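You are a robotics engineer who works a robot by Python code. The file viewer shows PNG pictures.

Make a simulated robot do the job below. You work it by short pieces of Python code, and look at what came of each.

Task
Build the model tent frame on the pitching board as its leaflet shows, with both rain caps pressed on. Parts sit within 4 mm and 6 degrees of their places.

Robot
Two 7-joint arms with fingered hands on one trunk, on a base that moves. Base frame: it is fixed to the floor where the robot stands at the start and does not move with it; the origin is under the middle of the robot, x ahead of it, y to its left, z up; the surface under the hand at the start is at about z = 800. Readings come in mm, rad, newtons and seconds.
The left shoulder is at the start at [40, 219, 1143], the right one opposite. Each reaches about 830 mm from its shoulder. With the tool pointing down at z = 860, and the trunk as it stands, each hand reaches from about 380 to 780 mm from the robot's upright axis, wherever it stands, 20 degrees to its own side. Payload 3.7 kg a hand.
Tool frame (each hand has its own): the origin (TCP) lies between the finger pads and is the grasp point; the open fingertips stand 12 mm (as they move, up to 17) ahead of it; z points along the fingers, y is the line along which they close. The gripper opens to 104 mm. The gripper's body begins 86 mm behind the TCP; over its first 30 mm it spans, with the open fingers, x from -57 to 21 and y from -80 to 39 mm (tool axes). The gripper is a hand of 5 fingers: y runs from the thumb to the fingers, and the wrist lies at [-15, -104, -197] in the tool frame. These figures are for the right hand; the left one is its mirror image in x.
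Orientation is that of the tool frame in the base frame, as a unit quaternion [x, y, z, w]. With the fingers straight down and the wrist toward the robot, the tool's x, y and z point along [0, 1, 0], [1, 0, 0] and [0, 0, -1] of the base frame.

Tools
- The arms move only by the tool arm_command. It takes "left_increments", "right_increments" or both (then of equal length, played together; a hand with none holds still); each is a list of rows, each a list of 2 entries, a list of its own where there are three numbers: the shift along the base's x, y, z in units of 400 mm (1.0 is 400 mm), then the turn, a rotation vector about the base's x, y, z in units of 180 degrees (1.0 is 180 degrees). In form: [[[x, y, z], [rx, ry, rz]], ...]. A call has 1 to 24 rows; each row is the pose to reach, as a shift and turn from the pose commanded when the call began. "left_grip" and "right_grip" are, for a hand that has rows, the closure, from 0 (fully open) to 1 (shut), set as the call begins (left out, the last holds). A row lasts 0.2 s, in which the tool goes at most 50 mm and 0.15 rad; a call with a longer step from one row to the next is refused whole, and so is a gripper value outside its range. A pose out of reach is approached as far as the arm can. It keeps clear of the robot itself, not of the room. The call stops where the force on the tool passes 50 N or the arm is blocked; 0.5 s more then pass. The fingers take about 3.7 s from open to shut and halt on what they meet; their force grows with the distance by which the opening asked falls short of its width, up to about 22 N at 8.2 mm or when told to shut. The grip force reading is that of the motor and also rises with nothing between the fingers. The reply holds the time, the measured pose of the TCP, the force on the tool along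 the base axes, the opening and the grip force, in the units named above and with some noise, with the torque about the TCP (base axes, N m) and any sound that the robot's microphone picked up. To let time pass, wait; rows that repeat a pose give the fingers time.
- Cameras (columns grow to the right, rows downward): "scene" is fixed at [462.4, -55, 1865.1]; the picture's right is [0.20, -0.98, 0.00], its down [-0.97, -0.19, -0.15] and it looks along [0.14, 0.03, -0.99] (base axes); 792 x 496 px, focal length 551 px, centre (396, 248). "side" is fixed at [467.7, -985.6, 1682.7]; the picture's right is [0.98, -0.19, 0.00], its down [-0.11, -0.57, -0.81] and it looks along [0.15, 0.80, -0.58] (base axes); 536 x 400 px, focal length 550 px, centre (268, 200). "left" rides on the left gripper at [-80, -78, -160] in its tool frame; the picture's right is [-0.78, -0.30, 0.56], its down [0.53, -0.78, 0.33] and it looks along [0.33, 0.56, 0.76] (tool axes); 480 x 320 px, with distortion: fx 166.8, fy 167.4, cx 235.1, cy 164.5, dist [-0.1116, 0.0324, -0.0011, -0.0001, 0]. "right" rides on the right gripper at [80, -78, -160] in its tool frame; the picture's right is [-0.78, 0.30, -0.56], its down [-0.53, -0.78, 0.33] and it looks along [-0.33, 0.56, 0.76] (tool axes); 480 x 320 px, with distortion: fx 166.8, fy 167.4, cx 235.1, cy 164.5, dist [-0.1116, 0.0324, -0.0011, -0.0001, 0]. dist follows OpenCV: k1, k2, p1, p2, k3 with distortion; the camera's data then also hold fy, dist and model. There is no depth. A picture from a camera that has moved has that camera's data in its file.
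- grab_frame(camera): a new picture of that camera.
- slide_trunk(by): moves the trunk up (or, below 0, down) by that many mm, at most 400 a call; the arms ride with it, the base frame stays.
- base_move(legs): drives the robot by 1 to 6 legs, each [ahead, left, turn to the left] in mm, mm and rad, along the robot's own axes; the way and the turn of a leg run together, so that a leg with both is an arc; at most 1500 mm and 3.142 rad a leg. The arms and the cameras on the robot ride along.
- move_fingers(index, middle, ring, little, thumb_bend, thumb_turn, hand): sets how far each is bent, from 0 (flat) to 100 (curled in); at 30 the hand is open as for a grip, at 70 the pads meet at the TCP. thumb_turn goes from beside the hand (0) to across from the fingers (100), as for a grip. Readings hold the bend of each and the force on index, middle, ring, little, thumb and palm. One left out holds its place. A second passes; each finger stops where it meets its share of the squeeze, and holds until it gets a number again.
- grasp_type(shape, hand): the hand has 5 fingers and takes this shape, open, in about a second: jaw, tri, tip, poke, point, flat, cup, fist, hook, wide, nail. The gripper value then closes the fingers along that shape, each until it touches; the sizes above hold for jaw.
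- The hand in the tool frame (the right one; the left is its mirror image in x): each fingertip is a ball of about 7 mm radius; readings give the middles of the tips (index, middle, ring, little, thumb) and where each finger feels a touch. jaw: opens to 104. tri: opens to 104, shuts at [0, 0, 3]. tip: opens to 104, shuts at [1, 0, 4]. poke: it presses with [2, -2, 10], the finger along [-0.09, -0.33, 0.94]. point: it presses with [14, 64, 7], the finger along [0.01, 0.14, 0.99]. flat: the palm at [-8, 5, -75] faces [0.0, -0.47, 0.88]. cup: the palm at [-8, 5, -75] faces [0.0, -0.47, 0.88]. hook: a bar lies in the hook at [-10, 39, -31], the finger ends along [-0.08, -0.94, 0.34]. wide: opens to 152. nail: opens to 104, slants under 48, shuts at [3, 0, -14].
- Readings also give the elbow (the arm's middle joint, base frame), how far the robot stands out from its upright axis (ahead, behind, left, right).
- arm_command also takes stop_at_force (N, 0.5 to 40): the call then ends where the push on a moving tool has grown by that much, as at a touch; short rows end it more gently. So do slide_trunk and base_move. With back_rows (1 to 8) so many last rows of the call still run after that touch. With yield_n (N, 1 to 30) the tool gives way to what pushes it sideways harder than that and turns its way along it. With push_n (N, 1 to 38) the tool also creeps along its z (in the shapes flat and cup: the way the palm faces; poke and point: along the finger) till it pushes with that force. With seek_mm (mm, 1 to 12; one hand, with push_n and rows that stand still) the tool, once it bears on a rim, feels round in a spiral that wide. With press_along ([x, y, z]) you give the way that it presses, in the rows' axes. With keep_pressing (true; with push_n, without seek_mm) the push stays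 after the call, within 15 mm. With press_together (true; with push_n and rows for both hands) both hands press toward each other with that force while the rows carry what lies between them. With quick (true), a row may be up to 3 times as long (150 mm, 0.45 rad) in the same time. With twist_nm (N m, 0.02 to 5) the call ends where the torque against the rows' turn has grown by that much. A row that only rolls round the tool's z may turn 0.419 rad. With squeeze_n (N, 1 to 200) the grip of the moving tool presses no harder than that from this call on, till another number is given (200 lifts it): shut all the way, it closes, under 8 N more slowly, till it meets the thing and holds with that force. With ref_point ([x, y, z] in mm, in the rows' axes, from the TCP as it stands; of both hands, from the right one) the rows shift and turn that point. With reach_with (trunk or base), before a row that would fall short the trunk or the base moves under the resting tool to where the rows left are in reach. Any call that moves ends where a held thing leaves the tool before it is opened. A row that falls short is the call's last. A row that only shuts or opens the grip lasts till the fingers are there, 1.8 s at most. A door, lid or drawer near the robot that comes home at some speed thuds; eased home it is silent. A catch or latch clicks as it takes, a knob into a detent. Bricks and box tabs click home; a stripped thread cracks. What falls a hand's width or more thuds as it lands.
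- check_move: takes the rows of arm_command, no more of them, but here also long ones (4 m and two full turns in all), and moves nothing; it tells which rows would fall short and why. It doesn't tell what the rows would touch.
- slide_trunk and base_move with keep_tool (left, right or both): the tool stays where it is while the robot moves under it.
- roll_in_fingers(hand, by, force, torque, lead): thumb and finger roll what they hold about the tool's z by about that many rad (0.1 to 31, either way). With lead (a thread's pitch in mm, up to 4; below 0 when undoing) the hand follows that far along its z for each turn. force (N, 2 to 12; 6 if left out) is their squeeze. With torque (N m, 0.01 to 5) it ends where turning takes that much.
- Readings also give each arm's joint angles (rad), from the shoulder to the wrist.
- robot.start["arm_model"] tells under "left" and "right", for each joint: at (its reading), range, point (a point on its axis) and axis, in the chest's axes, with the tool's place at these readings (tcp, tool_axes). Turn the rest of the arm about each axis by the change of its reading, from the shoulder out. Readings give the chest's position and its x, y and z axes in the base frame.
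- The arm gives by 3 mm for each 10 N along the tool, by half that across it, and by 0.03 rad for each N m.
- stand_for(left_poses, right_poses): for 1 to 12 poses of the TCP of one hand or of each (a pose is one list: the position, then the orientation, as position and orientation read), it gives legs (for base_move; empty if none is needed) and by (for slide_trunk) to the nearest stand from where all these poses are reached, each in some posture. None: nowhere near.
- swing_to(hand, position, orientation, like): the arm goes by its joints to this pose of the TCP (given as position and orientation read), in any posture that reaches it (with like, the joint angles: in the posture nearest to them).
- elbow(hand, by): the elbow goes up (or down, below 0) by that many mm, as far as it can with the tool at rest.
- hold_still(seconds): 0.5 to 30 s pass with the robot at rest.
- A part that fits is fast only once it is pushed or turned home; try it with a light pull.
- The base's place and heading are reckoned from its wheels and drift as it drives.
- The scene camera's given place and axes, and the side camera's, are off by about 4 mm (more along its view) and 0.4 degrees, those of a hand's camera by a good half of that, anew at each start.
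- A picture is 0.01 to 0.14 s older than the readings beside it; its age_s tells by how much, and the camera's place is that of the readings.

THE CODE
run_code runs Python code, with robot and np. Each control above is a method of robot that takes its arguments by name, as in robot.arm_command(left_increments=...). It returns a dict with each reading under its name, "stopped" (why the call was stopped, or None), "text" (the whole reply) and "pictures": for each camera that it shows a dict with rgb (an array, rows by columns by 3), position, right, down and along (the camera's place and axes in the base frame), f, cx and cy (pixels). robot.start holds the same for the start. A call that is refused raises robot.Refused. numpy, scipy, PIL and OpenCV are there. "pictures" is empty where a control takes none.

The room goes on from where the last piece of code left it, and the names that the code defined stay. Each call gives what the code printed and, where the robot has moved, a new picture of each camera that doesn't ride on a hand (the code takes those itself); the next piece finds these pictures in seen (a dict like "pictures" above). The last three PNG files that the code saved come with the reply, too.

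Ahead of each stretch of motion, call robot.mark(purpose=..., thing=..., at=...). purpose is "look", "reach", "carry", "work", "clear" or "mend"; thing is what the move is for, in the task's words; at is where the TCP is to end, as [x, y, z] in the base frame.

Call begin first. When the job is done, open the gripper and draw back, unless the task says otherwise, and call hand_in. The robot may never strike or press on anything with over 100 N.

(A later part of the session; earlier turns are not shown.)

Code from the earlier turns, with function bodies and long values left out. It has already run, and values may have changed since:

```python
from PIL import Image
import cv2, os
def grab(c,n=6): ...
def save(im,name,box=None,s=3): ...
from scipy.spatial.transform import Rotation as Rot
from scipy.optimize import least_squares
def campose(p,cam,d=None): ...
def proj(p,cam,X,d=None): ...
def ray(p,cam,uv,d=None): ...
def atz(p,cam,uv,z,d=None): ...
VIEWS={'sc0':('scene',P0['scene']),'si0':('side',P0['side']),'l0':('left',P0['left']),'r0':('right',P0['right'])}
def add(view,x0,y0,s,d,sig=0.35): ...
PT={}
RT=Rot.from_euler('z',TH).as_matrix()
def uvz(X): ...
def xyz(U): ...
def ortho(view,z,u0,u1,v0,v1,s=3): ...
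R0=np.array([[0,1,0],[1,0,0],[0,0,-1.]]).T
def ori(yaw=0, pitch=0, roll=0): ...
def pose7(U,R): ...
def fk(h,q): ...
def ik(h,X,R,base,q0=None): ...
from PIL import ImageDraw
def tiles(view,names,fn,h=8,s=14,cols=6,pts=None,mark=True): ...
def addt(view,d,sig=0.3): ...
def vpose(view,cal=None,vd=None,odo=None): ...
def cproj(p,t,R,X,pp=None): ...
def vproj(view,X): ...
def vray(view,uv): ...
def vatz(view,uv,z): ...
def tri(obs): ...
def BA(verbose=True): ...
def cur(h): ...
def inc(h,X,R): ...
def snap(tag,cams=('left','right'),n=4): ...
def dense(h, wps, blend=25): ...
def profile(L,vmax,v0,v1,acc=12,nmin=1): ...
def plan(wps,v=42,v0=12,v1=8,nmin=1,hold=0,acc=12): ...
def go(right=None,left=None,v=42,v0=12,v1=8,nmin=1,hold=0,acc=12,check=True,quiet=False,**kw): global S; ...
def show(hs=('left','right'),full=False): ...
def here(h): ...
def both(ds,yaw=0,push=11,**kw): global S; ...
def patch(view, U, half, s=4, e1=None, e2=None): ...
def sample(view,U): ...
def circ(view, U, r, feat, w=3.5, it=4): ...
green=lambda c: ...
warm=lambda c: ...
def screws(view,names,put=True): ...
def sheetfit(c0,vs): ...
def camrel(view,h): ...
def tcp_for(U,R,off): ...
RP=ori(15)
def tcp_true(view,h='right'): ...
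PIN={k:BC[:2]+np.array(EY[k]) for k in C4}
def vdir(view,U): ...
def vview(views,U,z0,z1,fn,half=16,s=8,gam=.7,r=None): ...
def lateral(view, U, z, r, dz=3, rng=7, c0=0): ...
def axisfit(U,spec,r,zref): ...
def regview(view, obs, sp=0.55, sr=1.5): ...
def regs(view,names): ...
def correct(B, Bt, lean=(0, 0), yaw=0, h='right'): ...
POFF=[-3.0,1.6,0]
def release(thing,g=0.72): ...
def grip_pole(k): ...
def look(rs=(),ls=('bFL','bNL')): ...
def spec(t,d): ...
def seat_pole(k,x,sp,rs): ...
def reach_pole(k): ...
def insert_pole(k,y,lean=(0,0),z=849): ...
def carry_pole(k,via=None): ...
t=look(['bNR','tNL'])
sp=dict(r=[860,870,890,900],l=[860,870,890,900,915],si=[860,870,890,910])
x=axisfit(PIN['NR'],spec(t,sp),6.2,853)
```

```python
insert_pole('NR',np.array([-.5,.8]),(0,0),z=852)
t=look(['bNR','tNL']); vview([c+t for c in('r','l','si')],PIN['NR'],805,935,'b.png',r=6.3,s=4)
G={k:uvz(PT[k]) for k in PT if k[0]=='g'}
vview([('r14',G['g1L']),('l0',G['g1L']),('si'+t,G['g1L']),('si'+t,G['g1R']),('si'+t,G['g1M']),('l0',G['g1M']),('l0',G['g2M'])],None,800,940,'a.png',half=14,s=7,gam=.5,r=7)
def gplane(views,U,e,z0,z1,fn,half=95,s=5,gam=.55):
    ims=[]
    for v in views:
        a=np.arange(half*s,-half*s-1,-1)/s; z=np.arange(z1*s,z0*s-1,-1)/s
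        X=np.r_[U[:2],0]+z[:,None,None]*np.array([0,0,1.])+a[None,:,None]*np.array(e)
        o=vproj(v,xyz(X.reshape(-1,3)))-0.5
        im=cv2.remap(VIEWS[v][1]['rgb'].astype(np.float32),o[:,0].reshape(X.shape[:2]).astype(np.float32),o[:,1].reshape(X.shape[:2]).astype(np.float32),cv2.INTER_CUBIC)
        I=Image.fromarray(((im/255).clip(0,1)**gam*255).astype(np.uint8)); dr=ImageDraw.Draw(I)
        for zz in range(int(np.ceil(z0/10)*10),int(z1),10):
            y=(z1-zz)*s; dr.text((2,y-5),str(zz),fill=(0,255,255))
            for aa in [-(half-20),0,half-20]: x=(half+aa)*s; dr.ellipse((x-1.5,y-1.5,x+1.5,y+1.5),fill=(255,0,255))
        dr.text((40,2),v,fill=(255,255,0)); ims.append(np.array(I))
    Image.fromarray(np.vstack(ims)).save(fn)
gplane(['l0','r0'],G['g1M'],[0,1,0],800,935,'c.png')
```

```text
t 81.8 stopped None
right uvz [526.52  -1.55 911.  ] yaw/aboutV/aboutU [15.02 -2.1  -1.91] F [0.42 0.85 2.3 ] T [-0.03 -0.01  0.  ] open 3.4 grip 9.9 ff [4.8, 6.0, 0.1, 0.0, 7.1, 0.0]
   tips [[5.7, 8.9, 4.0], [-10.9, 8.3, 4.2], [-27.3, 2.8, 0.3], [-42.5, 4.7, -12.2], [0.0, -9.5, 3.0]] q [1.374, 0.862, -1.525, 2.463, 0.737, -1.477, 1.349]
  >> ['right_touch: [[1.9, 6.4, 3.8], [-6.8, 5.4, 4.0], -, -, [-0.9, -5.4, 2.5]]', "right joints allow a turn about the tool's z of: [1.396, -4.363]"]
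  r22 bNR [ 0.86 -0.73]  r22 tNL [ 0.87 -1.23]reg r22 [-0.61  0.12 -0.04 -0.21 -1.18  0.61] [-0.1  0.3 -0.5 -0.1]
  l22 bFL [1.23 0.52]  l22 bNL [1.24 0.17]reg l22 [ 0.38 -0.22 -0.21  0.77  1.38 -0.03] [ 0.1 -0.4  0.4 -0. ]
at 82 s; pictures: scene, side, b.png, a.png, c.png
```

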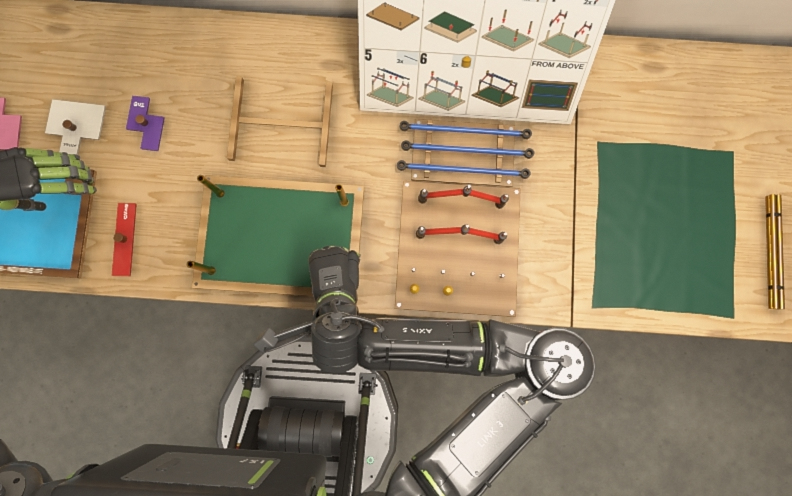

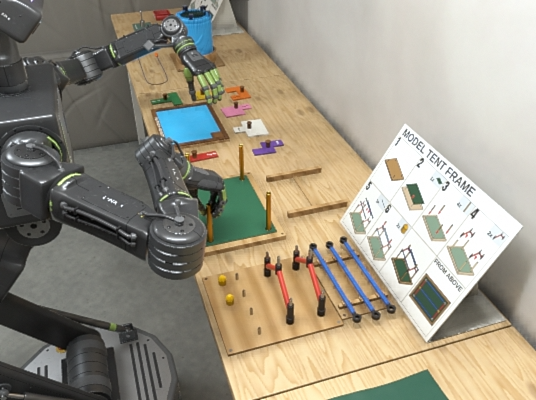

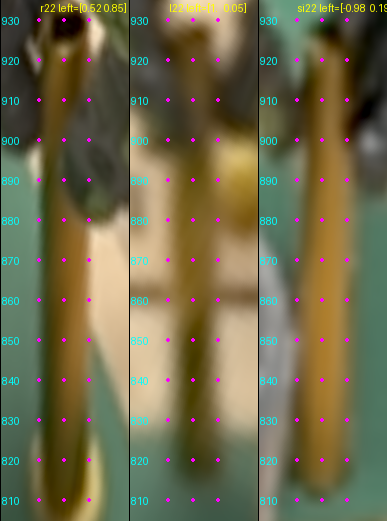

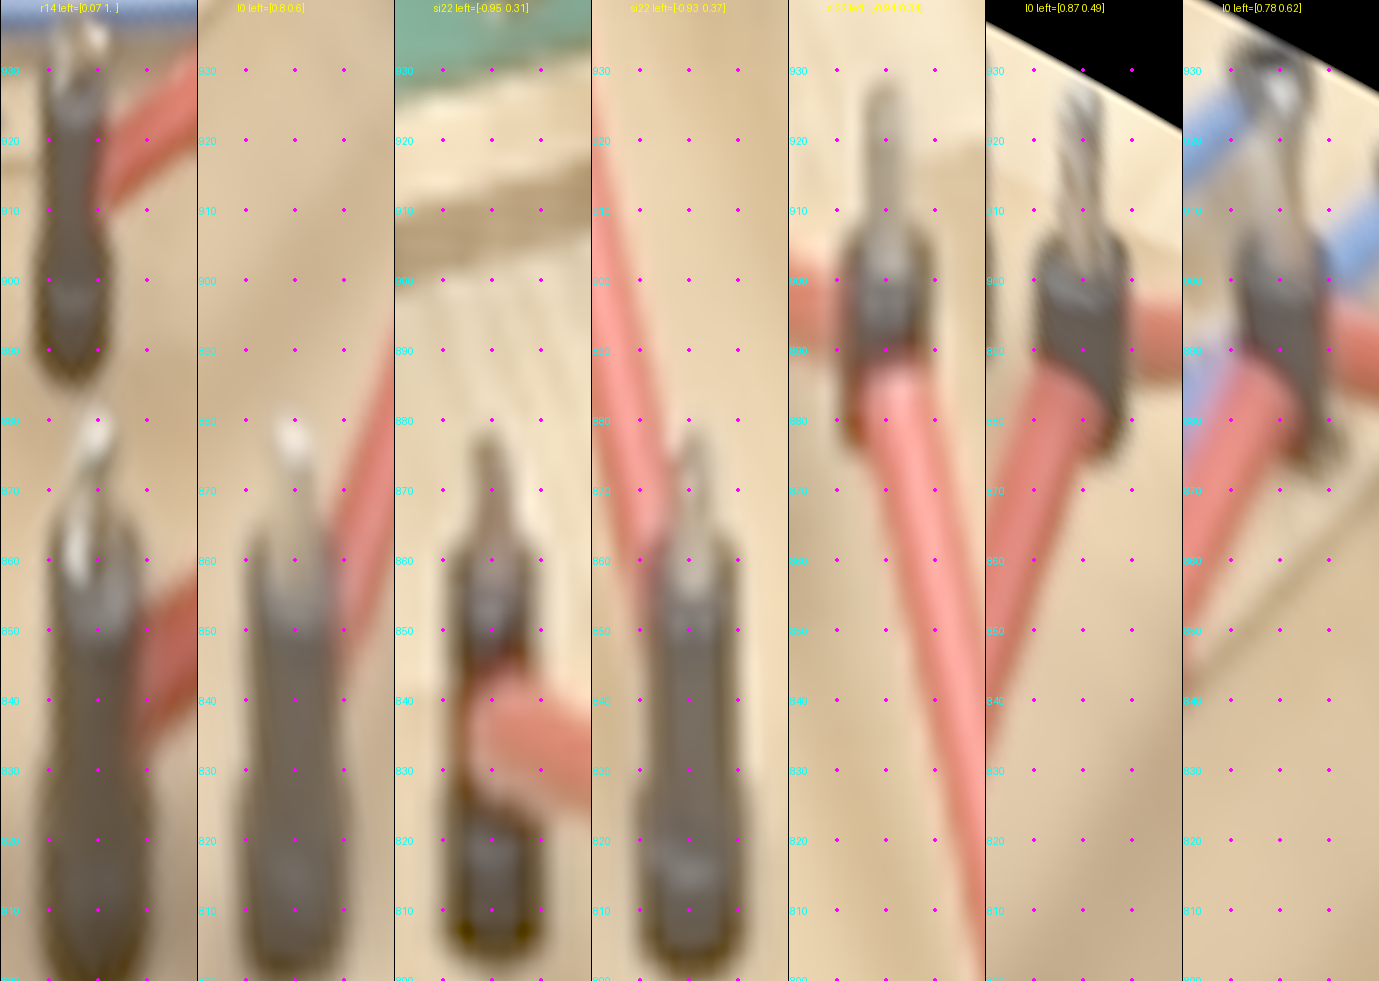

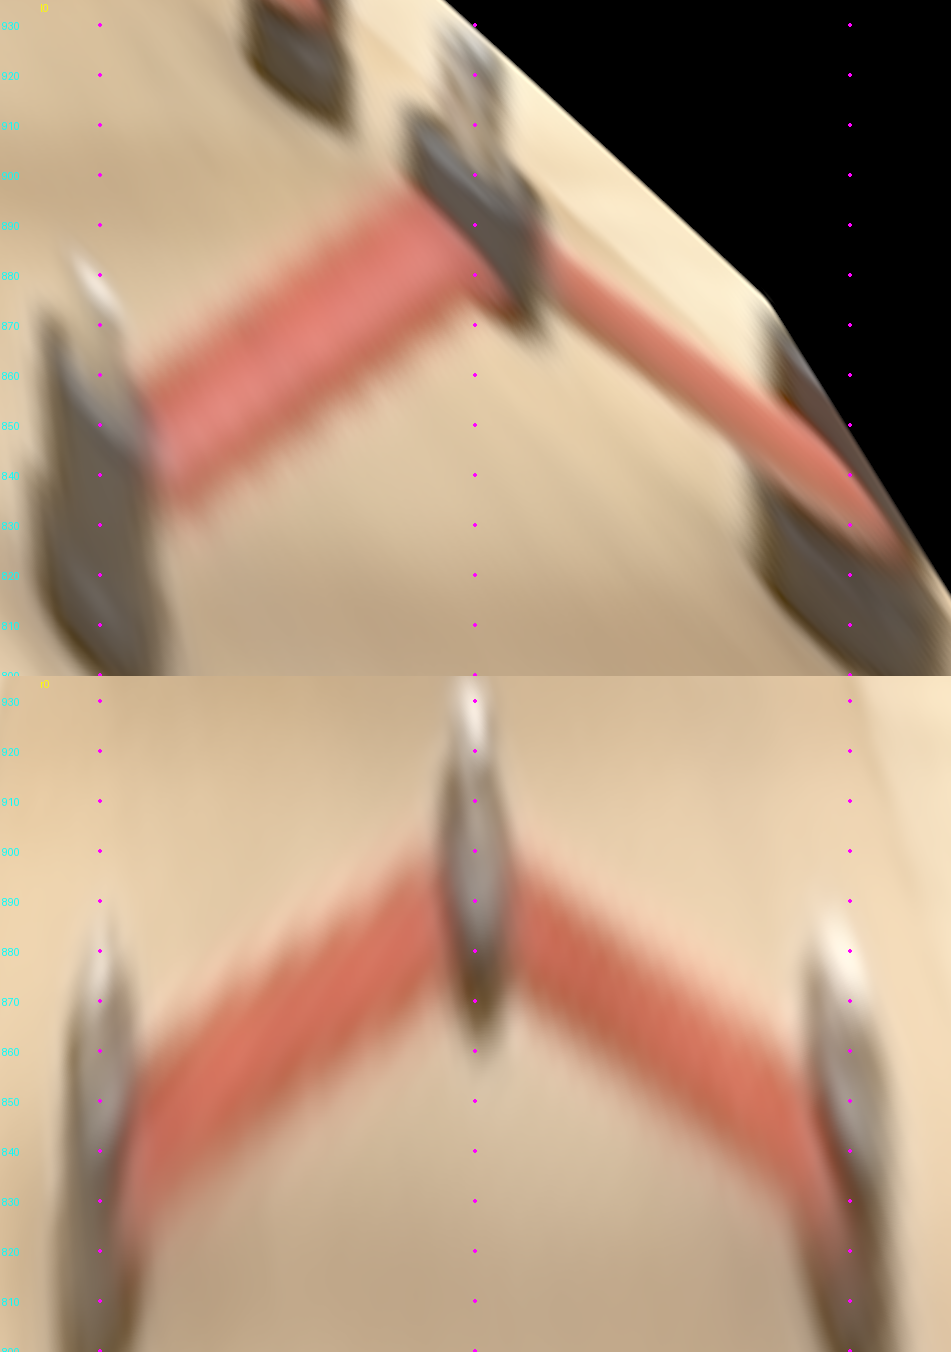

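```python
release('pole')
RG=ori(0); GOFF=[-2.2,0.5,0]
g=(G['g1L']+G['g1R']+G['g1M'])/3; print(g)
T=tcp_for([g[0],g[1],890],RG,GOFF); h0=here('right')
robot.mark(purpose='reach',thing='gable',at=xyz(T).tolist())
go(right=[([h0[0],h0[1],968],None,25),([T[0],T[1],970],RG,26),(T,RG)],v=45,v0=10,v1=5,acc=9)
t=look(['bFR','tFL','tNL','kNL'])
save((VIEWS['r'+t][1]['rgb']/255)**.7*255,'b.png',(130,110,330,290),6)
p,R=tcp_true('r'+t); print('hub in tool',R.T@(xyz([g[0],g[1],886.5])-p))
```

```text
>> ['left_mean force: [0.17, -0.08, -0.06]', 'right_mean force: [0.01, -0.23, 0.81]', "right joints allow a turn about the tool's z of: [1.396, -4.363]"]
[ 624.15 -228.68  893.35]
t 86.7 stopped None
right uvz [ 623.12 -224.99  888.2 ] yaw/aboutV/aboutU [ 0.1  -0.01  0.16] F [ 0.31  0.06 -1.  ] T [ 0.02 -0.01 -0.02] open 29.2 grip 0.0 ff [0.0, 0.0, 0.0, 0.0, 0.0, 0.0]
   tips [[5.5, 21.9, 4.4], [-11.3, 21.9, 3.7], [-28.1, 21.9, 1.2], [-42.9, 23.6, -12.2], [0.7, -22.9, 4.0]] q [1.258, 1.337, -1.41, 2.016, 0.972, -0.997, 0.846]
  >> ["right joints allow a turn about the tool's z of: [2.269, -3.491]"]
  r23 bFR [0.49 1.12]  r23 tFL [0.68 1.15]  r23 tNL [0.73 1.  ]  r23 kNL [0.86 1.38]reg r23 [ 0.54  0.73 -0.11 -1.37  0.6  -0.26] [ 0.2 -0.4 -0.   0.   0.1  0.3  0.3  0.7]
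  l23 bFL [-0.43 -1.1 ]  l23 bNL [-0.89 -1.07]reg l23 [-0.16  0.41  0.18 -1.14 -0.65  0.46] [ 0.1  0.2 -0.3  0.4]
hub in tool [-3.2   0.65  3.08]
at 87 s; pictures: scene, side, b.png
```

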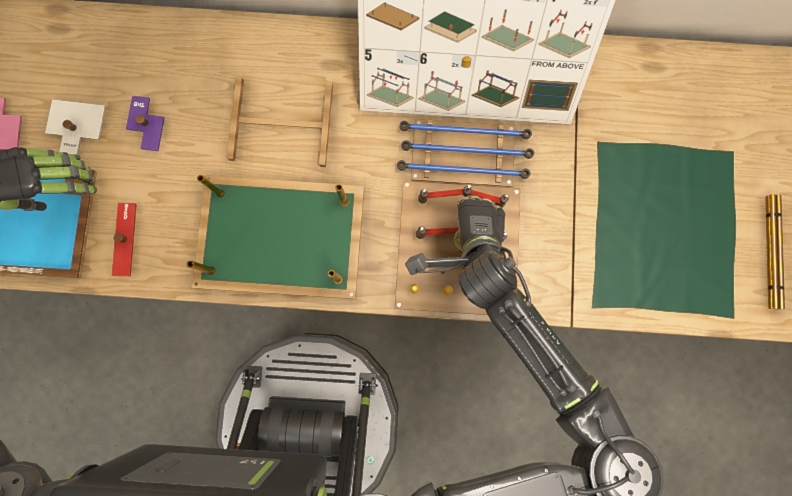

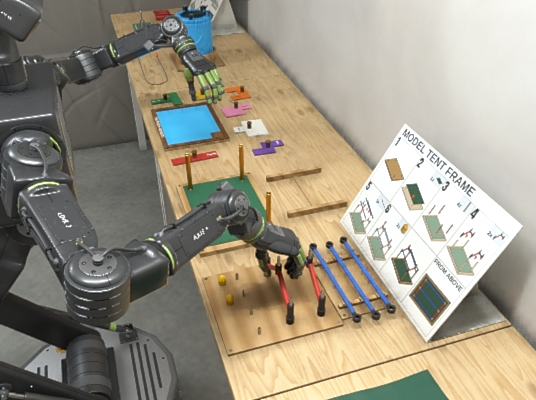

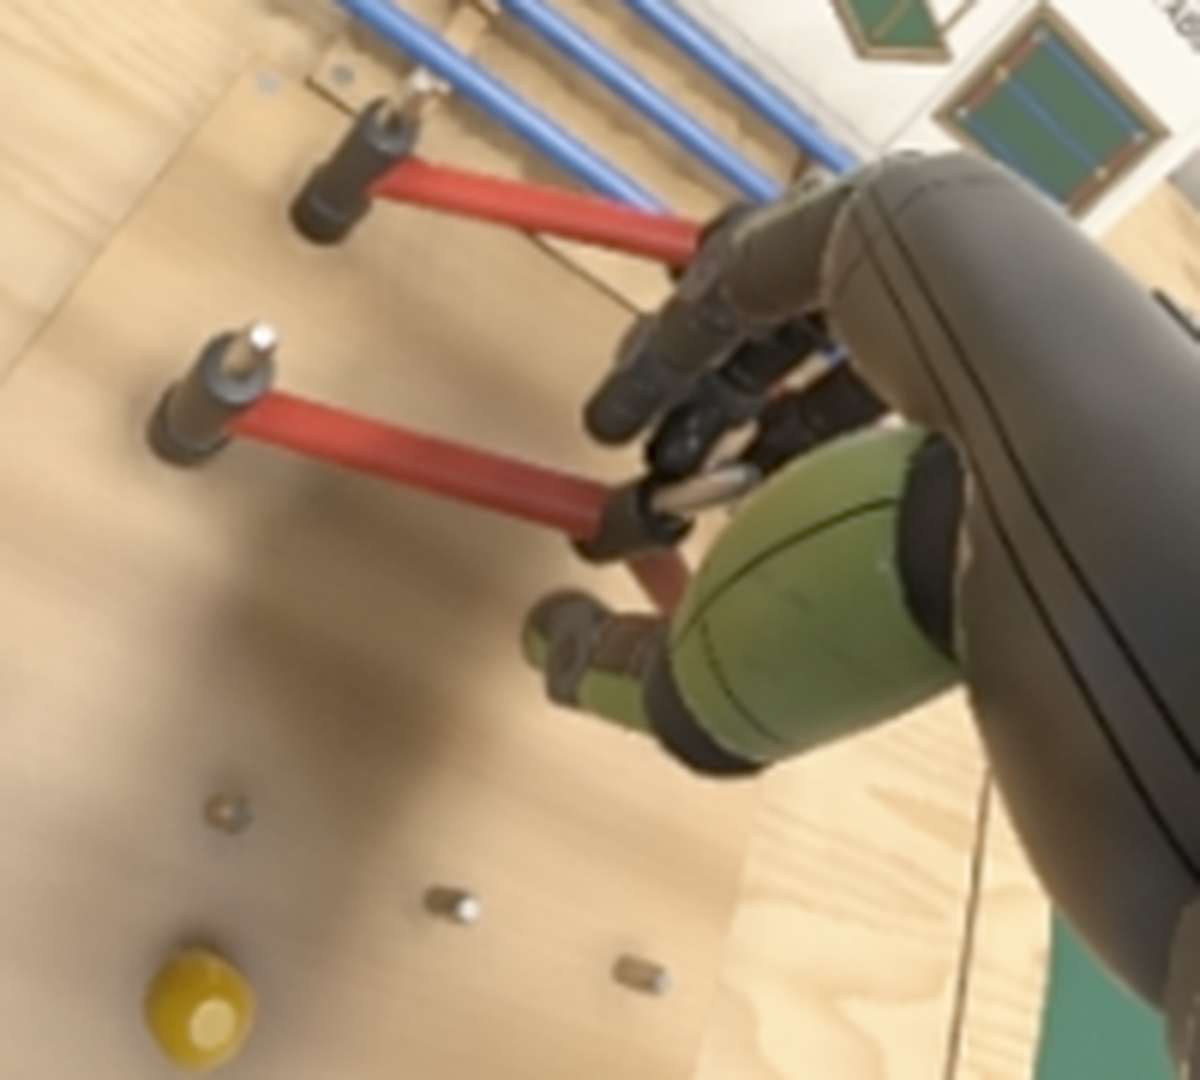

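```python
gplane(['r23'],g,[0,1,0],800,935,'c.png')
go(right=[(here('right'),None)],nmin=1,right_grip=1.0,squeeze_n=14,check=False)
t=look(['bFR','tFL','tNL','kNL'])
save((VIEWS['r'+t][1]['rgb']/255)**.7*255,'b.png',(130,110,330,290),6)
```

```text
t 88.4 stopped None
right uvz [ 623.1  -225.09  888.2 ] yaw/aboutV/aboutU [0.1 0.  0. ] F [ 0.3  -0.75  1.  ] T [-0.04 -0.03  0.04] open 6.4 grip 14.0 ff [6.6, 6.1, 2.0, 0.0, 13.5, 0.0]
   tips [[7.0, 10.0, 3.6], [-11.1, 10.1, 5.3], [-28.3, 4.2, -0.1], [-42.5, 6.1, -12.1], [0.3, -12.7, 3.3]] q [1.258, 1.337, -1.41, 2.016, 0.972, -0.997, 0.846]
  >> ['left_mean force: [-0.15, 0.03, 0.01]', 'right_mean force: [0.19, 0.05, 0.52]', 'right_touch: [[7.2, 6.7, 3.5], [-11.1, 5.5, 3.5], [-24.4, 3.8, 8.7], -, [0.2, -7.2, 3.1]]', "right joints allow a turn about the tool's z of: [2.269, -3.491]"]
  r24 bFR [0.55 0.51]  r24 tFL [0.71 0.57]  r24 tNL [0.7  0.43]  r24 kNL [0.75 0.56]reg r24 [ 0.19  0.48 -0.22 -1.01  0.02 -0.22] [ 0.1 -0.2  0.1  0.2 -0.   0.2  0.   0.2]
  l24 bFL [-0.83 -0.92]  l24 bNL [-0.96 -1.26]reg l24 [-0.22  0.45  0.13 -1.1  -0.86  0.71] [-0.2 -0.  -0.1  0.6]
at 88 s; pictures: scene, side, c.png, b.png
```

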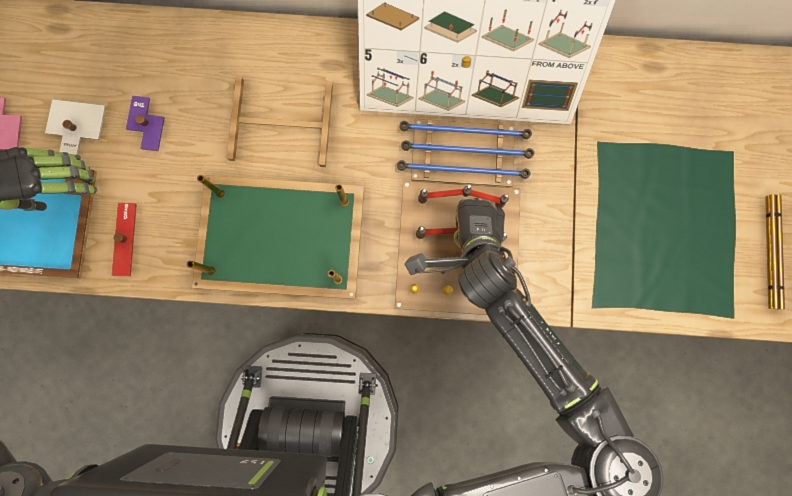

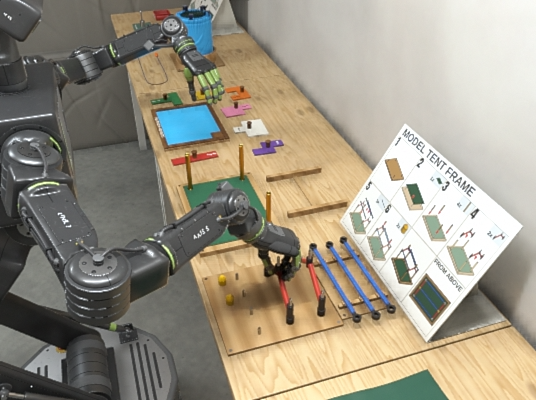

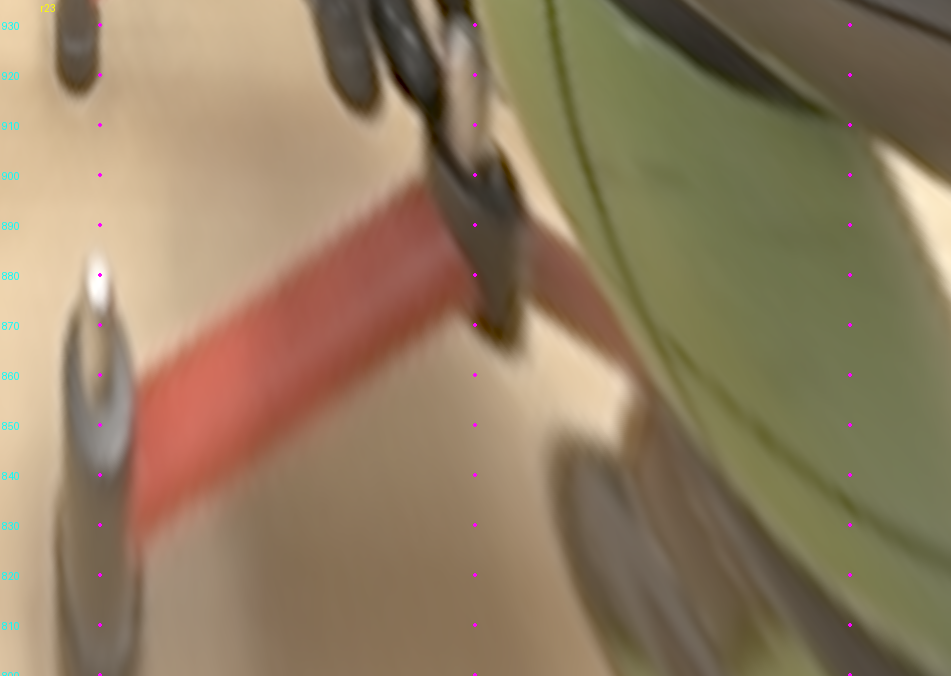

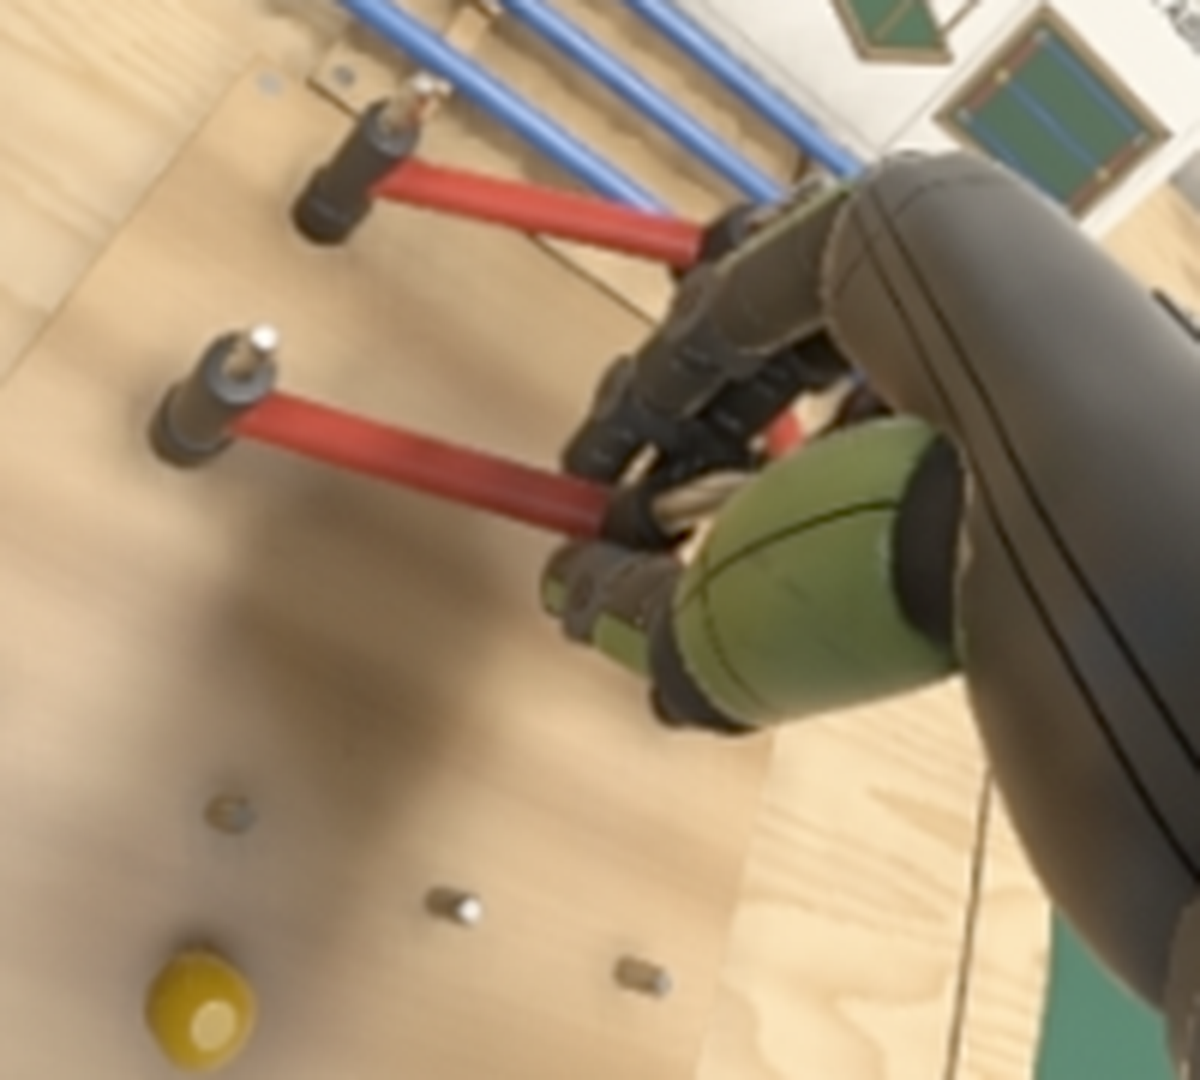

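```python
robot.mark(purpose='carry',thing='gable',at=xyz([600,237,995]).tolist())
go(right=[(here('right')+[0,0,50],None)],v=14,v0=3,v1=10,acc=4)
t=look(['bFR','tFL','tNL','kNL'])
save((VIEWS['r'+t][1]['rgb']/255)**.7*255,'b.png',(130,110,330,290),6)
save((VIEWS['si'+t][1]['rgb']/255)**.7*255,'a.png',(240,225,340,335),9)
```

```text
t 90.1 stopped None
right uvz [ 624.07 -225.42  939.  ] yaw/aboutV/aboutU [0.1 0.  0. ] F [-0.51 -0.03  0.4 ] T [-0.02  0.01  0.01] open 6.1 grip 15.0 ff [7.2, 5.8, 0.7, 0.1, 13.6, 0.0]
   tips [[7.0, 10.0, 3.6], [-10.6, 9.4, 4.1], [-26.8, 2.8, 0.5], [-42.5, 6.1, -12.1], [0.3, -12.7, 3.3]] q [1.403, 1.353, -1.4, 2.037, 1.1, -1.108, 0.787]
  >> ['right_touch: [[6.4, 6.3, 3.9], [-11.2, 4.8, 3.9], [-23.0, 1.9, 7.9], -, [-0.2, -7.1, 3.6]]', "right joints allow a turn about the tool's z of: [2.443, -3.316]"]
  r25 bFR [-1.72  0.59]  r25 tFL [-1.72  0.53]  r25 kNL [-1.29  0.67]reg r25 [ 0.56 -0.42  0.33  0.59  1.65  0.93] [ 0.8 -0.2  0.1 -0.6 -0.3  0.4]
  l25 bFL [-0.61 -0.76]  l25 bNL [-0.73 -1.25]reg l25 [-0.15  0.41  0.1  -0.92 -0.61  0.76] [-0.2 -0.1 -0.1  0.7]
at 90 s; pictures: scene, side, b.png, a.png
```

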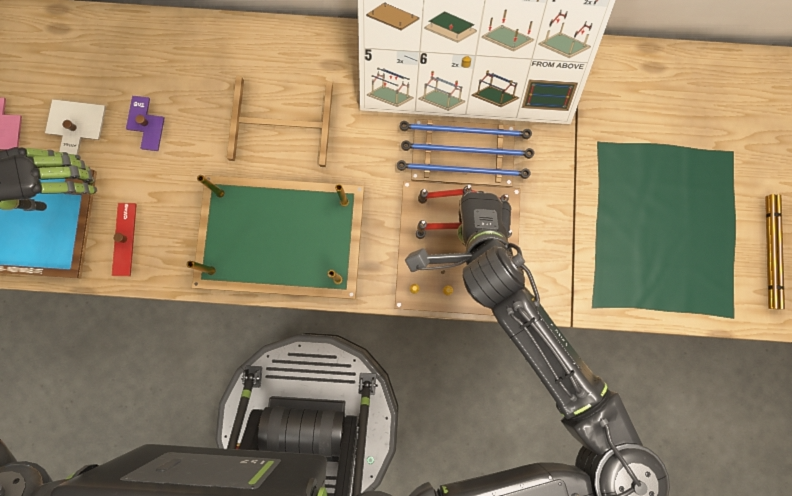

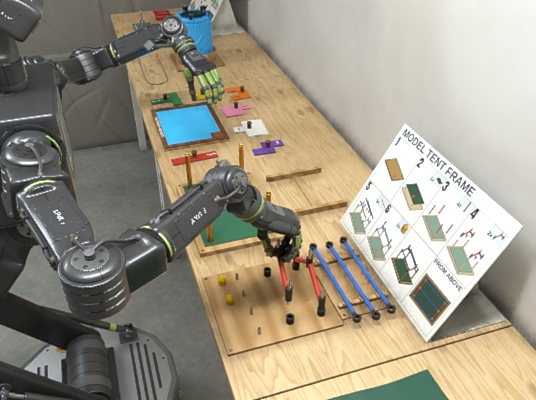

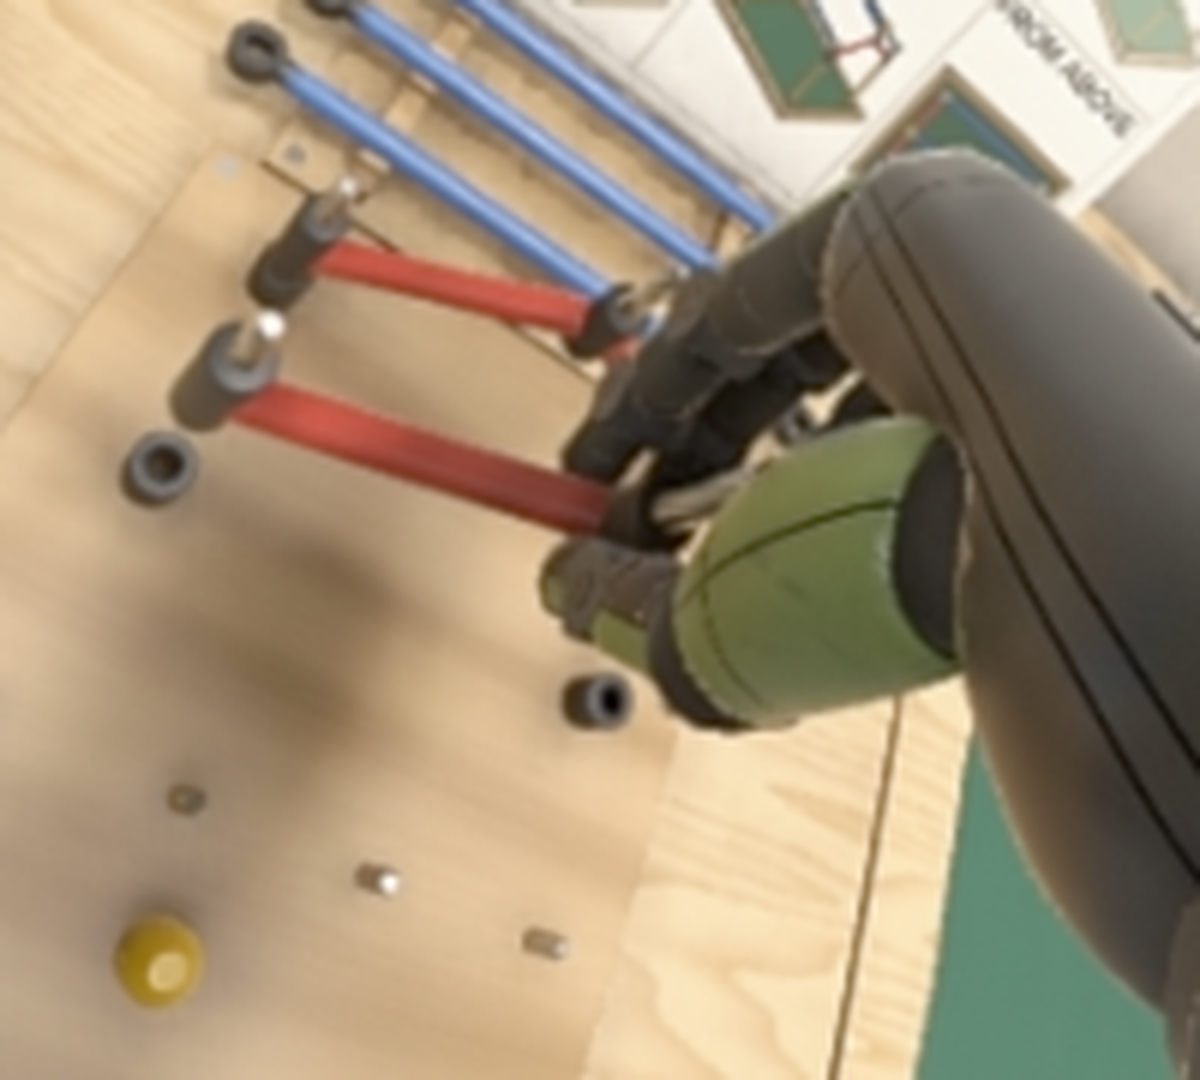

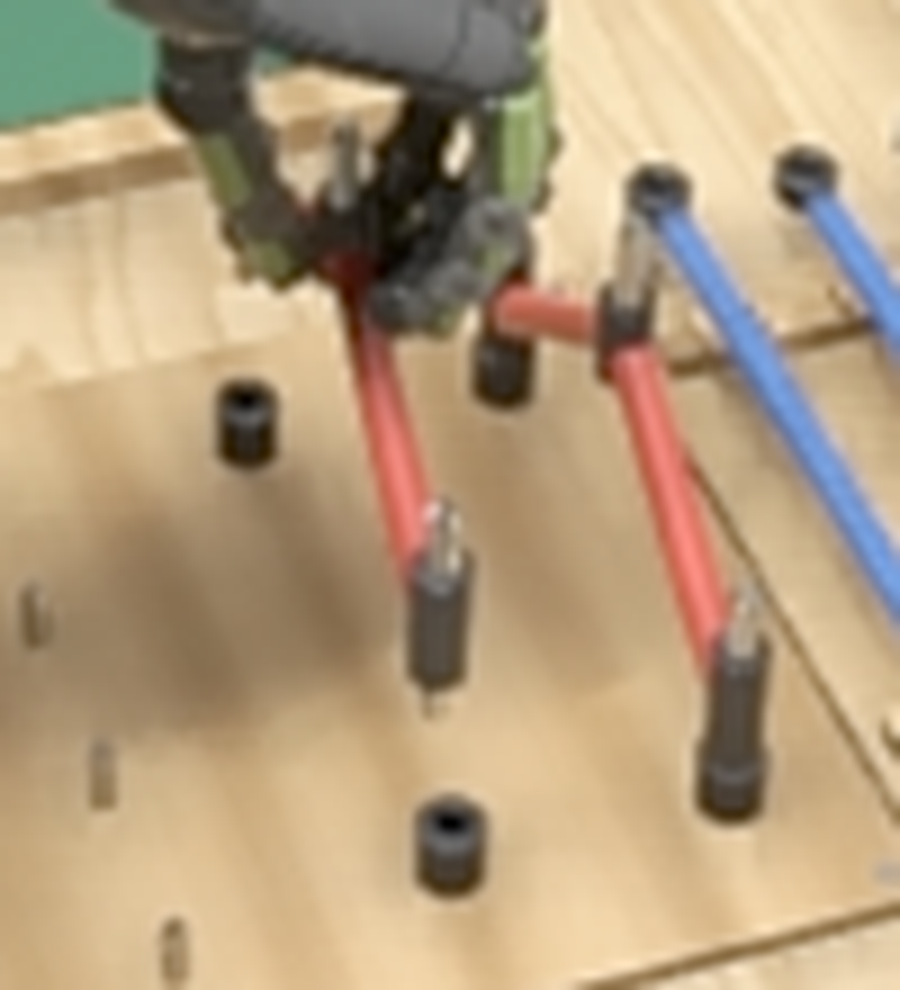

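```python
from scipy.ndimage import gaussian_filter1d
def cyl_meas(view,P,ax,r,kind,rng=5,dl=2.5):
    c=uvz(vpose(view)[0]); d=P-c; dist=np.linalg.norm(d); d/=dist; l=np.cross(ax,d); sn=np.linalg.norm(l); l/=sn
    uv=vproj(view,xyz(np.array([P,P+l]))); H,W=VIEWS[view][1]['rgb'].shape[:2]
    if not(6<uv[0,0]<W-6 and 6<uv[0,1]<H-6) or sn<.12: return None
    mm=1/np.linalg.norm(uv[1]-uv[0])
    a=np.arange(-r-rng-6,r+rng+6.01,.1); X=P+np.linspace(-dl,dl,7)[:,None,None]*ax+a[None,:,None]*l
    I=sample(view,X).mean(0)
    if kind=='red': F=(I[:,0]-1.45*I[:,1]); th=12
    elif kind=='blue': F=I[:,2]-.7*I[:,0]-.3*I[:,1]; th=25
    elif kind=='dark': F=-I[:,1]; th=18
    else: F=None
    if F is None: g1=g2=np.linalg.norm(gaussian_filter1d(I,7,axis=0,order=1),axis=1)
    else: g_=gaussian_filter1d(F,7,order=1); g1=np.maximum(g_,0); g2=np.maximum(-g_,0)
    cs=np.arange(-rng,rng,.05); sc=np.sqrt(np.interp(cs-r,a,g1)*np.interp(cs+r,a,g2)); i=sc.argmax()
    if sc[i]<=0 or i in(0,len(cs)-1): return None
    m=(sc>.7*sc[i])&(abs(cs-cs[i])<2.5); w=sc[m]-.7*sc[i]; c0=(cs[m]*w).sum()/w.sum()
    if F is not None:
        fi=np.interp([c0-r+mm*1.0,c0+r-mm*1.0],a,F); fo=np.interp([c0-r-1.4*mm,c0+r+1.4*mm],a,F)
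        if (fi-fo).min()<th: return None
    return c0,l,mm
def fitmodel(model,views,t0,Q0,pts=(),it=4,verbose=True,rng=6,prior=(10,10,10,.1,.1,.1),skip=()):
    t=np.array(t0,float); Q=np.array(Q0)
    for n in range(it):
        A=[];b=[];info=[]
        for v in views:
            for nm,Pa,Pb,r,kind,N in model:
                if (v.rstrip('0123456789'),nm) in skip: continue
                Pa=np.array(Pa,float);Pb=np.array(Pb,float); ax=Q@(Pb-Pa); ax/=np.linalg.norm(ax)
                for s in np.linspace(0,1,N):
                    p=Q@(Pa+(Pb-Pa)*s); m=cyl_meas(v,t+p,ax,r,kind,rng if n<2 else 3)
                    if m is None: continue
                    c0,l,mm=m; sg=.15+.2*mm; A.append(np.r_[l,np.cross(p,l)]/sg); b.append(c0/sg); info.append((v,nm,sg))
        for v,Pm,uv,sg in pts:
            p=Q@np.array(Pm,float); u0=vproj(v,xyz(t+p)); J=np.array([vproj(v,xyz(t+p+e))-u0 for e in np.eye(3)]).T
            for j in range(2): A.append(np.r_[J[j],np.cross(p,J[j])]/sg); b.append((uv[j]-u0[j])/sg); info.append((v,'pt',sg))
        A=np.array(A);b=np.array(b); d0=np.r_[t-t0,Rot.from_matrix(Q@np.array(Q0).T).as_rotvec()]
        f=least_squares(lambda x:np.r_[A@x-b,(x+d0)/prior],np.zeros(6),loss='cauchy' if n>0 else 'soft_l1',f_scale=1.5,x_scale=[1,1,1,.01,.01,.01])
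        t+=f.x[:3]; Q=Rot.from_rotvec(f.x[3:]).as_matrix()@Q
    if verbose:
        D={}
        for (v,nm,sg),e in zip(info,f.fun): D.setdefault(v,{}).setdefault(nm,[]).append(round(float(e*sg),1))
        for v in D: print('  ',v,D[v])
        sd=np.sqrt(np.diag(np.linalg.inv(f.jac.T@f.jac)))
        print('pose',t,'yaw/aboutV/aboutU',Rot.from_matrix(Q).as_euler('zyx',degrees=True),'sd',sd[:3],np.degrees(sd[3:]))
    return t,Q
def gmodel(za=68,ze=13):
    rf=lambda y:[0,y,za+(ze-za)*abs(y)/75]
    return [('pA',[0,75,5],[0,75,30],6.5,'dark',4),('pB',[0,-75,5],[0,-75,30],6.5,'dark',4),('rA',rf(16),rf(60),5.3,'red',6),('rB',rf(-16),rf(-60),5.3,'red',6)]
def overlay(views,model,t,Q,fn,extra=(),size=560,pad=8,gam=.7):
    ims=[]
    for v in views:
        segs=[]
        c=uvz(vpose(v)[0])
        for Pa,Pb,r in model:
            A_=t+Q@np.array(Pa,float); B_=t+Q@np.array(Pb,float); l=np.cross(B_-A_,A_-c); l*=r/np.linalg.norm(l)
            for sgn in(-1,1): segs.append(vproj(v,xyz(np.linspace(A_+sgn*l,B_+sgn*l,max(2,int(np.linalg.norm(B_-A_)/7))))))
        al=np.vstack(segs+[vproj(v,xyz(np.array(extra)))] if len(extra) else segs); lo=al.min(0)-pad; hi=al.max(0)+pad; w=int((hi-lo).max()); x0,y0=((lo+hi)/2-w/2).astype(int); s=size/w
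        I=Image.fromarray(((VIEWS[v][1]['rgb']/255).clip(0,1)**gam*255).astype(np.uint8)).crop((x0,y0,x0+w,y0+w)).resize((size,size),Image.LANCZOS); dr=ImageDraw.Draw(I)
        for p in np.vstack(segs): a,b=(p-[x0,y0])*s; dr.ellipse((a-1,b-1,a+1,b+1),fill=(0,255,255))
        for e in extra: a,b=(vproj(v,xyz(e))-[x0,y0])*s; dr.ellipse((a-2,b-2,a+2,b+2),fill=(255,0,255))
        dr.text((3,3),'%s %d %d s=%.2f'%(v,x0,y0,s),fill=(255,255,0)); ims.append(np.array(I))
    if len(ims)%2 and len(ims)>2: ims.append(ims[0]*0)
    Image.fromarray(np.vstack([np.hstack(ims[i:i+2]) for i in range(0,len(ims),2)])).save(fn)
GDRAW=[([0,s*75,0],[0,s*75,35],6.5) for s in(1,-1)]+[([0,s*75,35],[0,s*75,55],3) for s in(1,-1)]+[([0,s*75,-14],[0,s*75,0],3) for s in(1,-1)]+[([0,0,68],[0,s*75,13],5.3) for s in(1,-1)]+[([0,0,58],[0,0,79],6.7),([0,0,79],[0,0,105],3)]
GM=gmodel()
tg,Qg=fitmodel(GM,['r23','r14','r0','l0','si0','sc0','si22'],[624.1,-228.7,823],np.eye(3))
tg2,Qg2=fitmodel(GM,['r23','r25','r14','r0','l0','si0','sc0','si25'],[694.4,-228.2,823],np.eye(3))
t1,Q1=fitmodel(GM,['r25','l25','si25','sc25'],tg+[0,0,50],np.eye(3))
overlay(['r25','l25','si25','sc25'],GDRAW,t1,Q1,'a.png')
```

```text
r23 {'rA': [0.3, 0.3, 0.3, 0.2, 0.2, 0.2], 'rB': [0.1, 0.2]}
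   r14 {'pA': [0.4], 'rA': [0.4, 0.1, 0.1, -0.1]}
   r0 {'pA': [-1.4, 0.5], 'pB': [2.2, -0.0, -0.3, -0.7], 'rA': [-0.0, 0.2, 0.0, -0.1, 0.2, -0.3], 'rB': [0.1, 0.0, -0.0, -0.2, -0.3, -0.3]}
   l0 {'pA': [0.2, -0.0, 0.1], 'rA': [0.0, -0.0, -0.1, -0.2, -0.3, -0.6], 'rB': [0.1, 0.4, 0.2, -0.1, -0.1, -1.2]}
   si0 {'pA': [0.6, -0.1, -0.3], 'pB': [0.2, 0.2, 0.1, -0.2], 'rA': [-0.4, -0.0, -0.4, -0.2, 0.7, 1.3], 'rB': [0.0, 0.0, 0.0, -0.1, 0.1, 1.3]}
   sc0 {'pB': [0.4, 0.2, 0.1, 0.0], 'rA': [0.1, -0.2, -0.1, 0.1, -0.2, -0.5], 'rB': [0.0, 0.0, -0.0, -0.1, -0.0, 0.0]}
   si22 {'pA': [0.8, -0.1, -0.3], 'pB': [0.2, 0.3, 0.1, -0.3], 'rA': [-1.1, 0.0, -0.3, -0.1, 0.6, 1.3], 'rB': [0.0, -0.0, 0.0, -0.1, 0.0, 1.1]}
pose [ 624.37 -228.54  823.67] yaw/aboutV/aboutU [-0.05 -0.2   0.62] sd [0.21 0.18 0.21] [0.38 0.32 0.1 ]
   r23 {'pA': [0.2, -0.4], 'rA': [0.4, 0.5, 0.5, 0.2, 0.2, 0.1]}
   r25 {'pA': [-0.4, -0.5, -0.1], 'rA': [0.3, -0.3, -0.2, -0.1, 0.2, -0.2]}
   r14 {'pA': [0.2, -1.0, -0.3, -0.2], 'rA': [0.9, 0.3, -0.2, -0.2]}
   r0 {'pA': [-0.6, -0.3, 0.5, 0.0], 'pB': [1.5, -0.1, -0.1], 'rA': [-0.1, -0.0, -0.1, 0.3, -0.3, -0.2], 'rB': [0.1, -0.0, -0.2, -0.4, -0.1, -0.4]}
   l0 {'pA': [-0.1, -0.0, -0.0, 0.2], 'pB': [-0.2, 0.2, -0.0], 'rA': [0.1, 0.3, -0.4, -0.3, -0.2, -0.3], 'rB': [-0.3, 0.3, 0.1, -0.1, -0.3, 0.0]}
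   si0 {'pA': [0.3, 0.2], 'pB': [0.1, 0.2, -0.0, -0.0], 'rA': [-0.9, -0.4, -0.4, -0.3, 0.2, 1.2], 'rB': [0.1, -0.3, 0.1, -0.1, -0.0, 1.1]}
   sc0 {'pA': [0.8], 'pB': [0.4, -0.0, 0.1], 'rA': [-0.1, -0.1, -0.1, -0.0, -0.1, -0.1], 'rB': [0.2, 0.1, 0.0, -0.1, -0.1, -0.0]}
   si25 {'pB': [0.1, 0.2, -0.1, -0.1], 'rA': [-0.7, -0.6, -0.5, -0.4, 0.3, 1.6], 'rB': [-0.0, -0.3, 0.1, -0.1, 0.0, 1.1]}
pose [ 694.17 -228.23  823.85] yaw/aboutV/aboutU [0.08 0.08 0.64] sd [0.23 0.14 0.21] [0.3  0.35 0.11]
   r25 {'rA': [-0.1, -0.0, -0.1, -0.1, -0.0, -0.1]}
   l25 {'pA': [-0.1, -0.0, 0.1, 0.7], 'pB': [-1.4, -1.0, -1.2], 'rA': [-0.1, 1.3, 1.3, 0.9, 0.1], 'rB': [-1.1, -0.1]}
   si25 {'pA': [0.6], 'pB': [0.0, -0.0, 0.1, -0.3], 'rA': [0.2], 'rB': [-0.3, -0.1, 0.1, -0.1, 0.4, 1.7]}
   sc25 {'rA': [0.3, -0.1, 0.0, -0.0, -0.0, -0.2], 'rB': [2.6]}
pose [ 622.86 -228.52  873.7 ] yaw/aboutV/aboutU [-2.57 -0.21  0.31] sd [0.38 0.91 0.83] [1.12 0.56 0.21]
at 90 s; pictures: a.png
```

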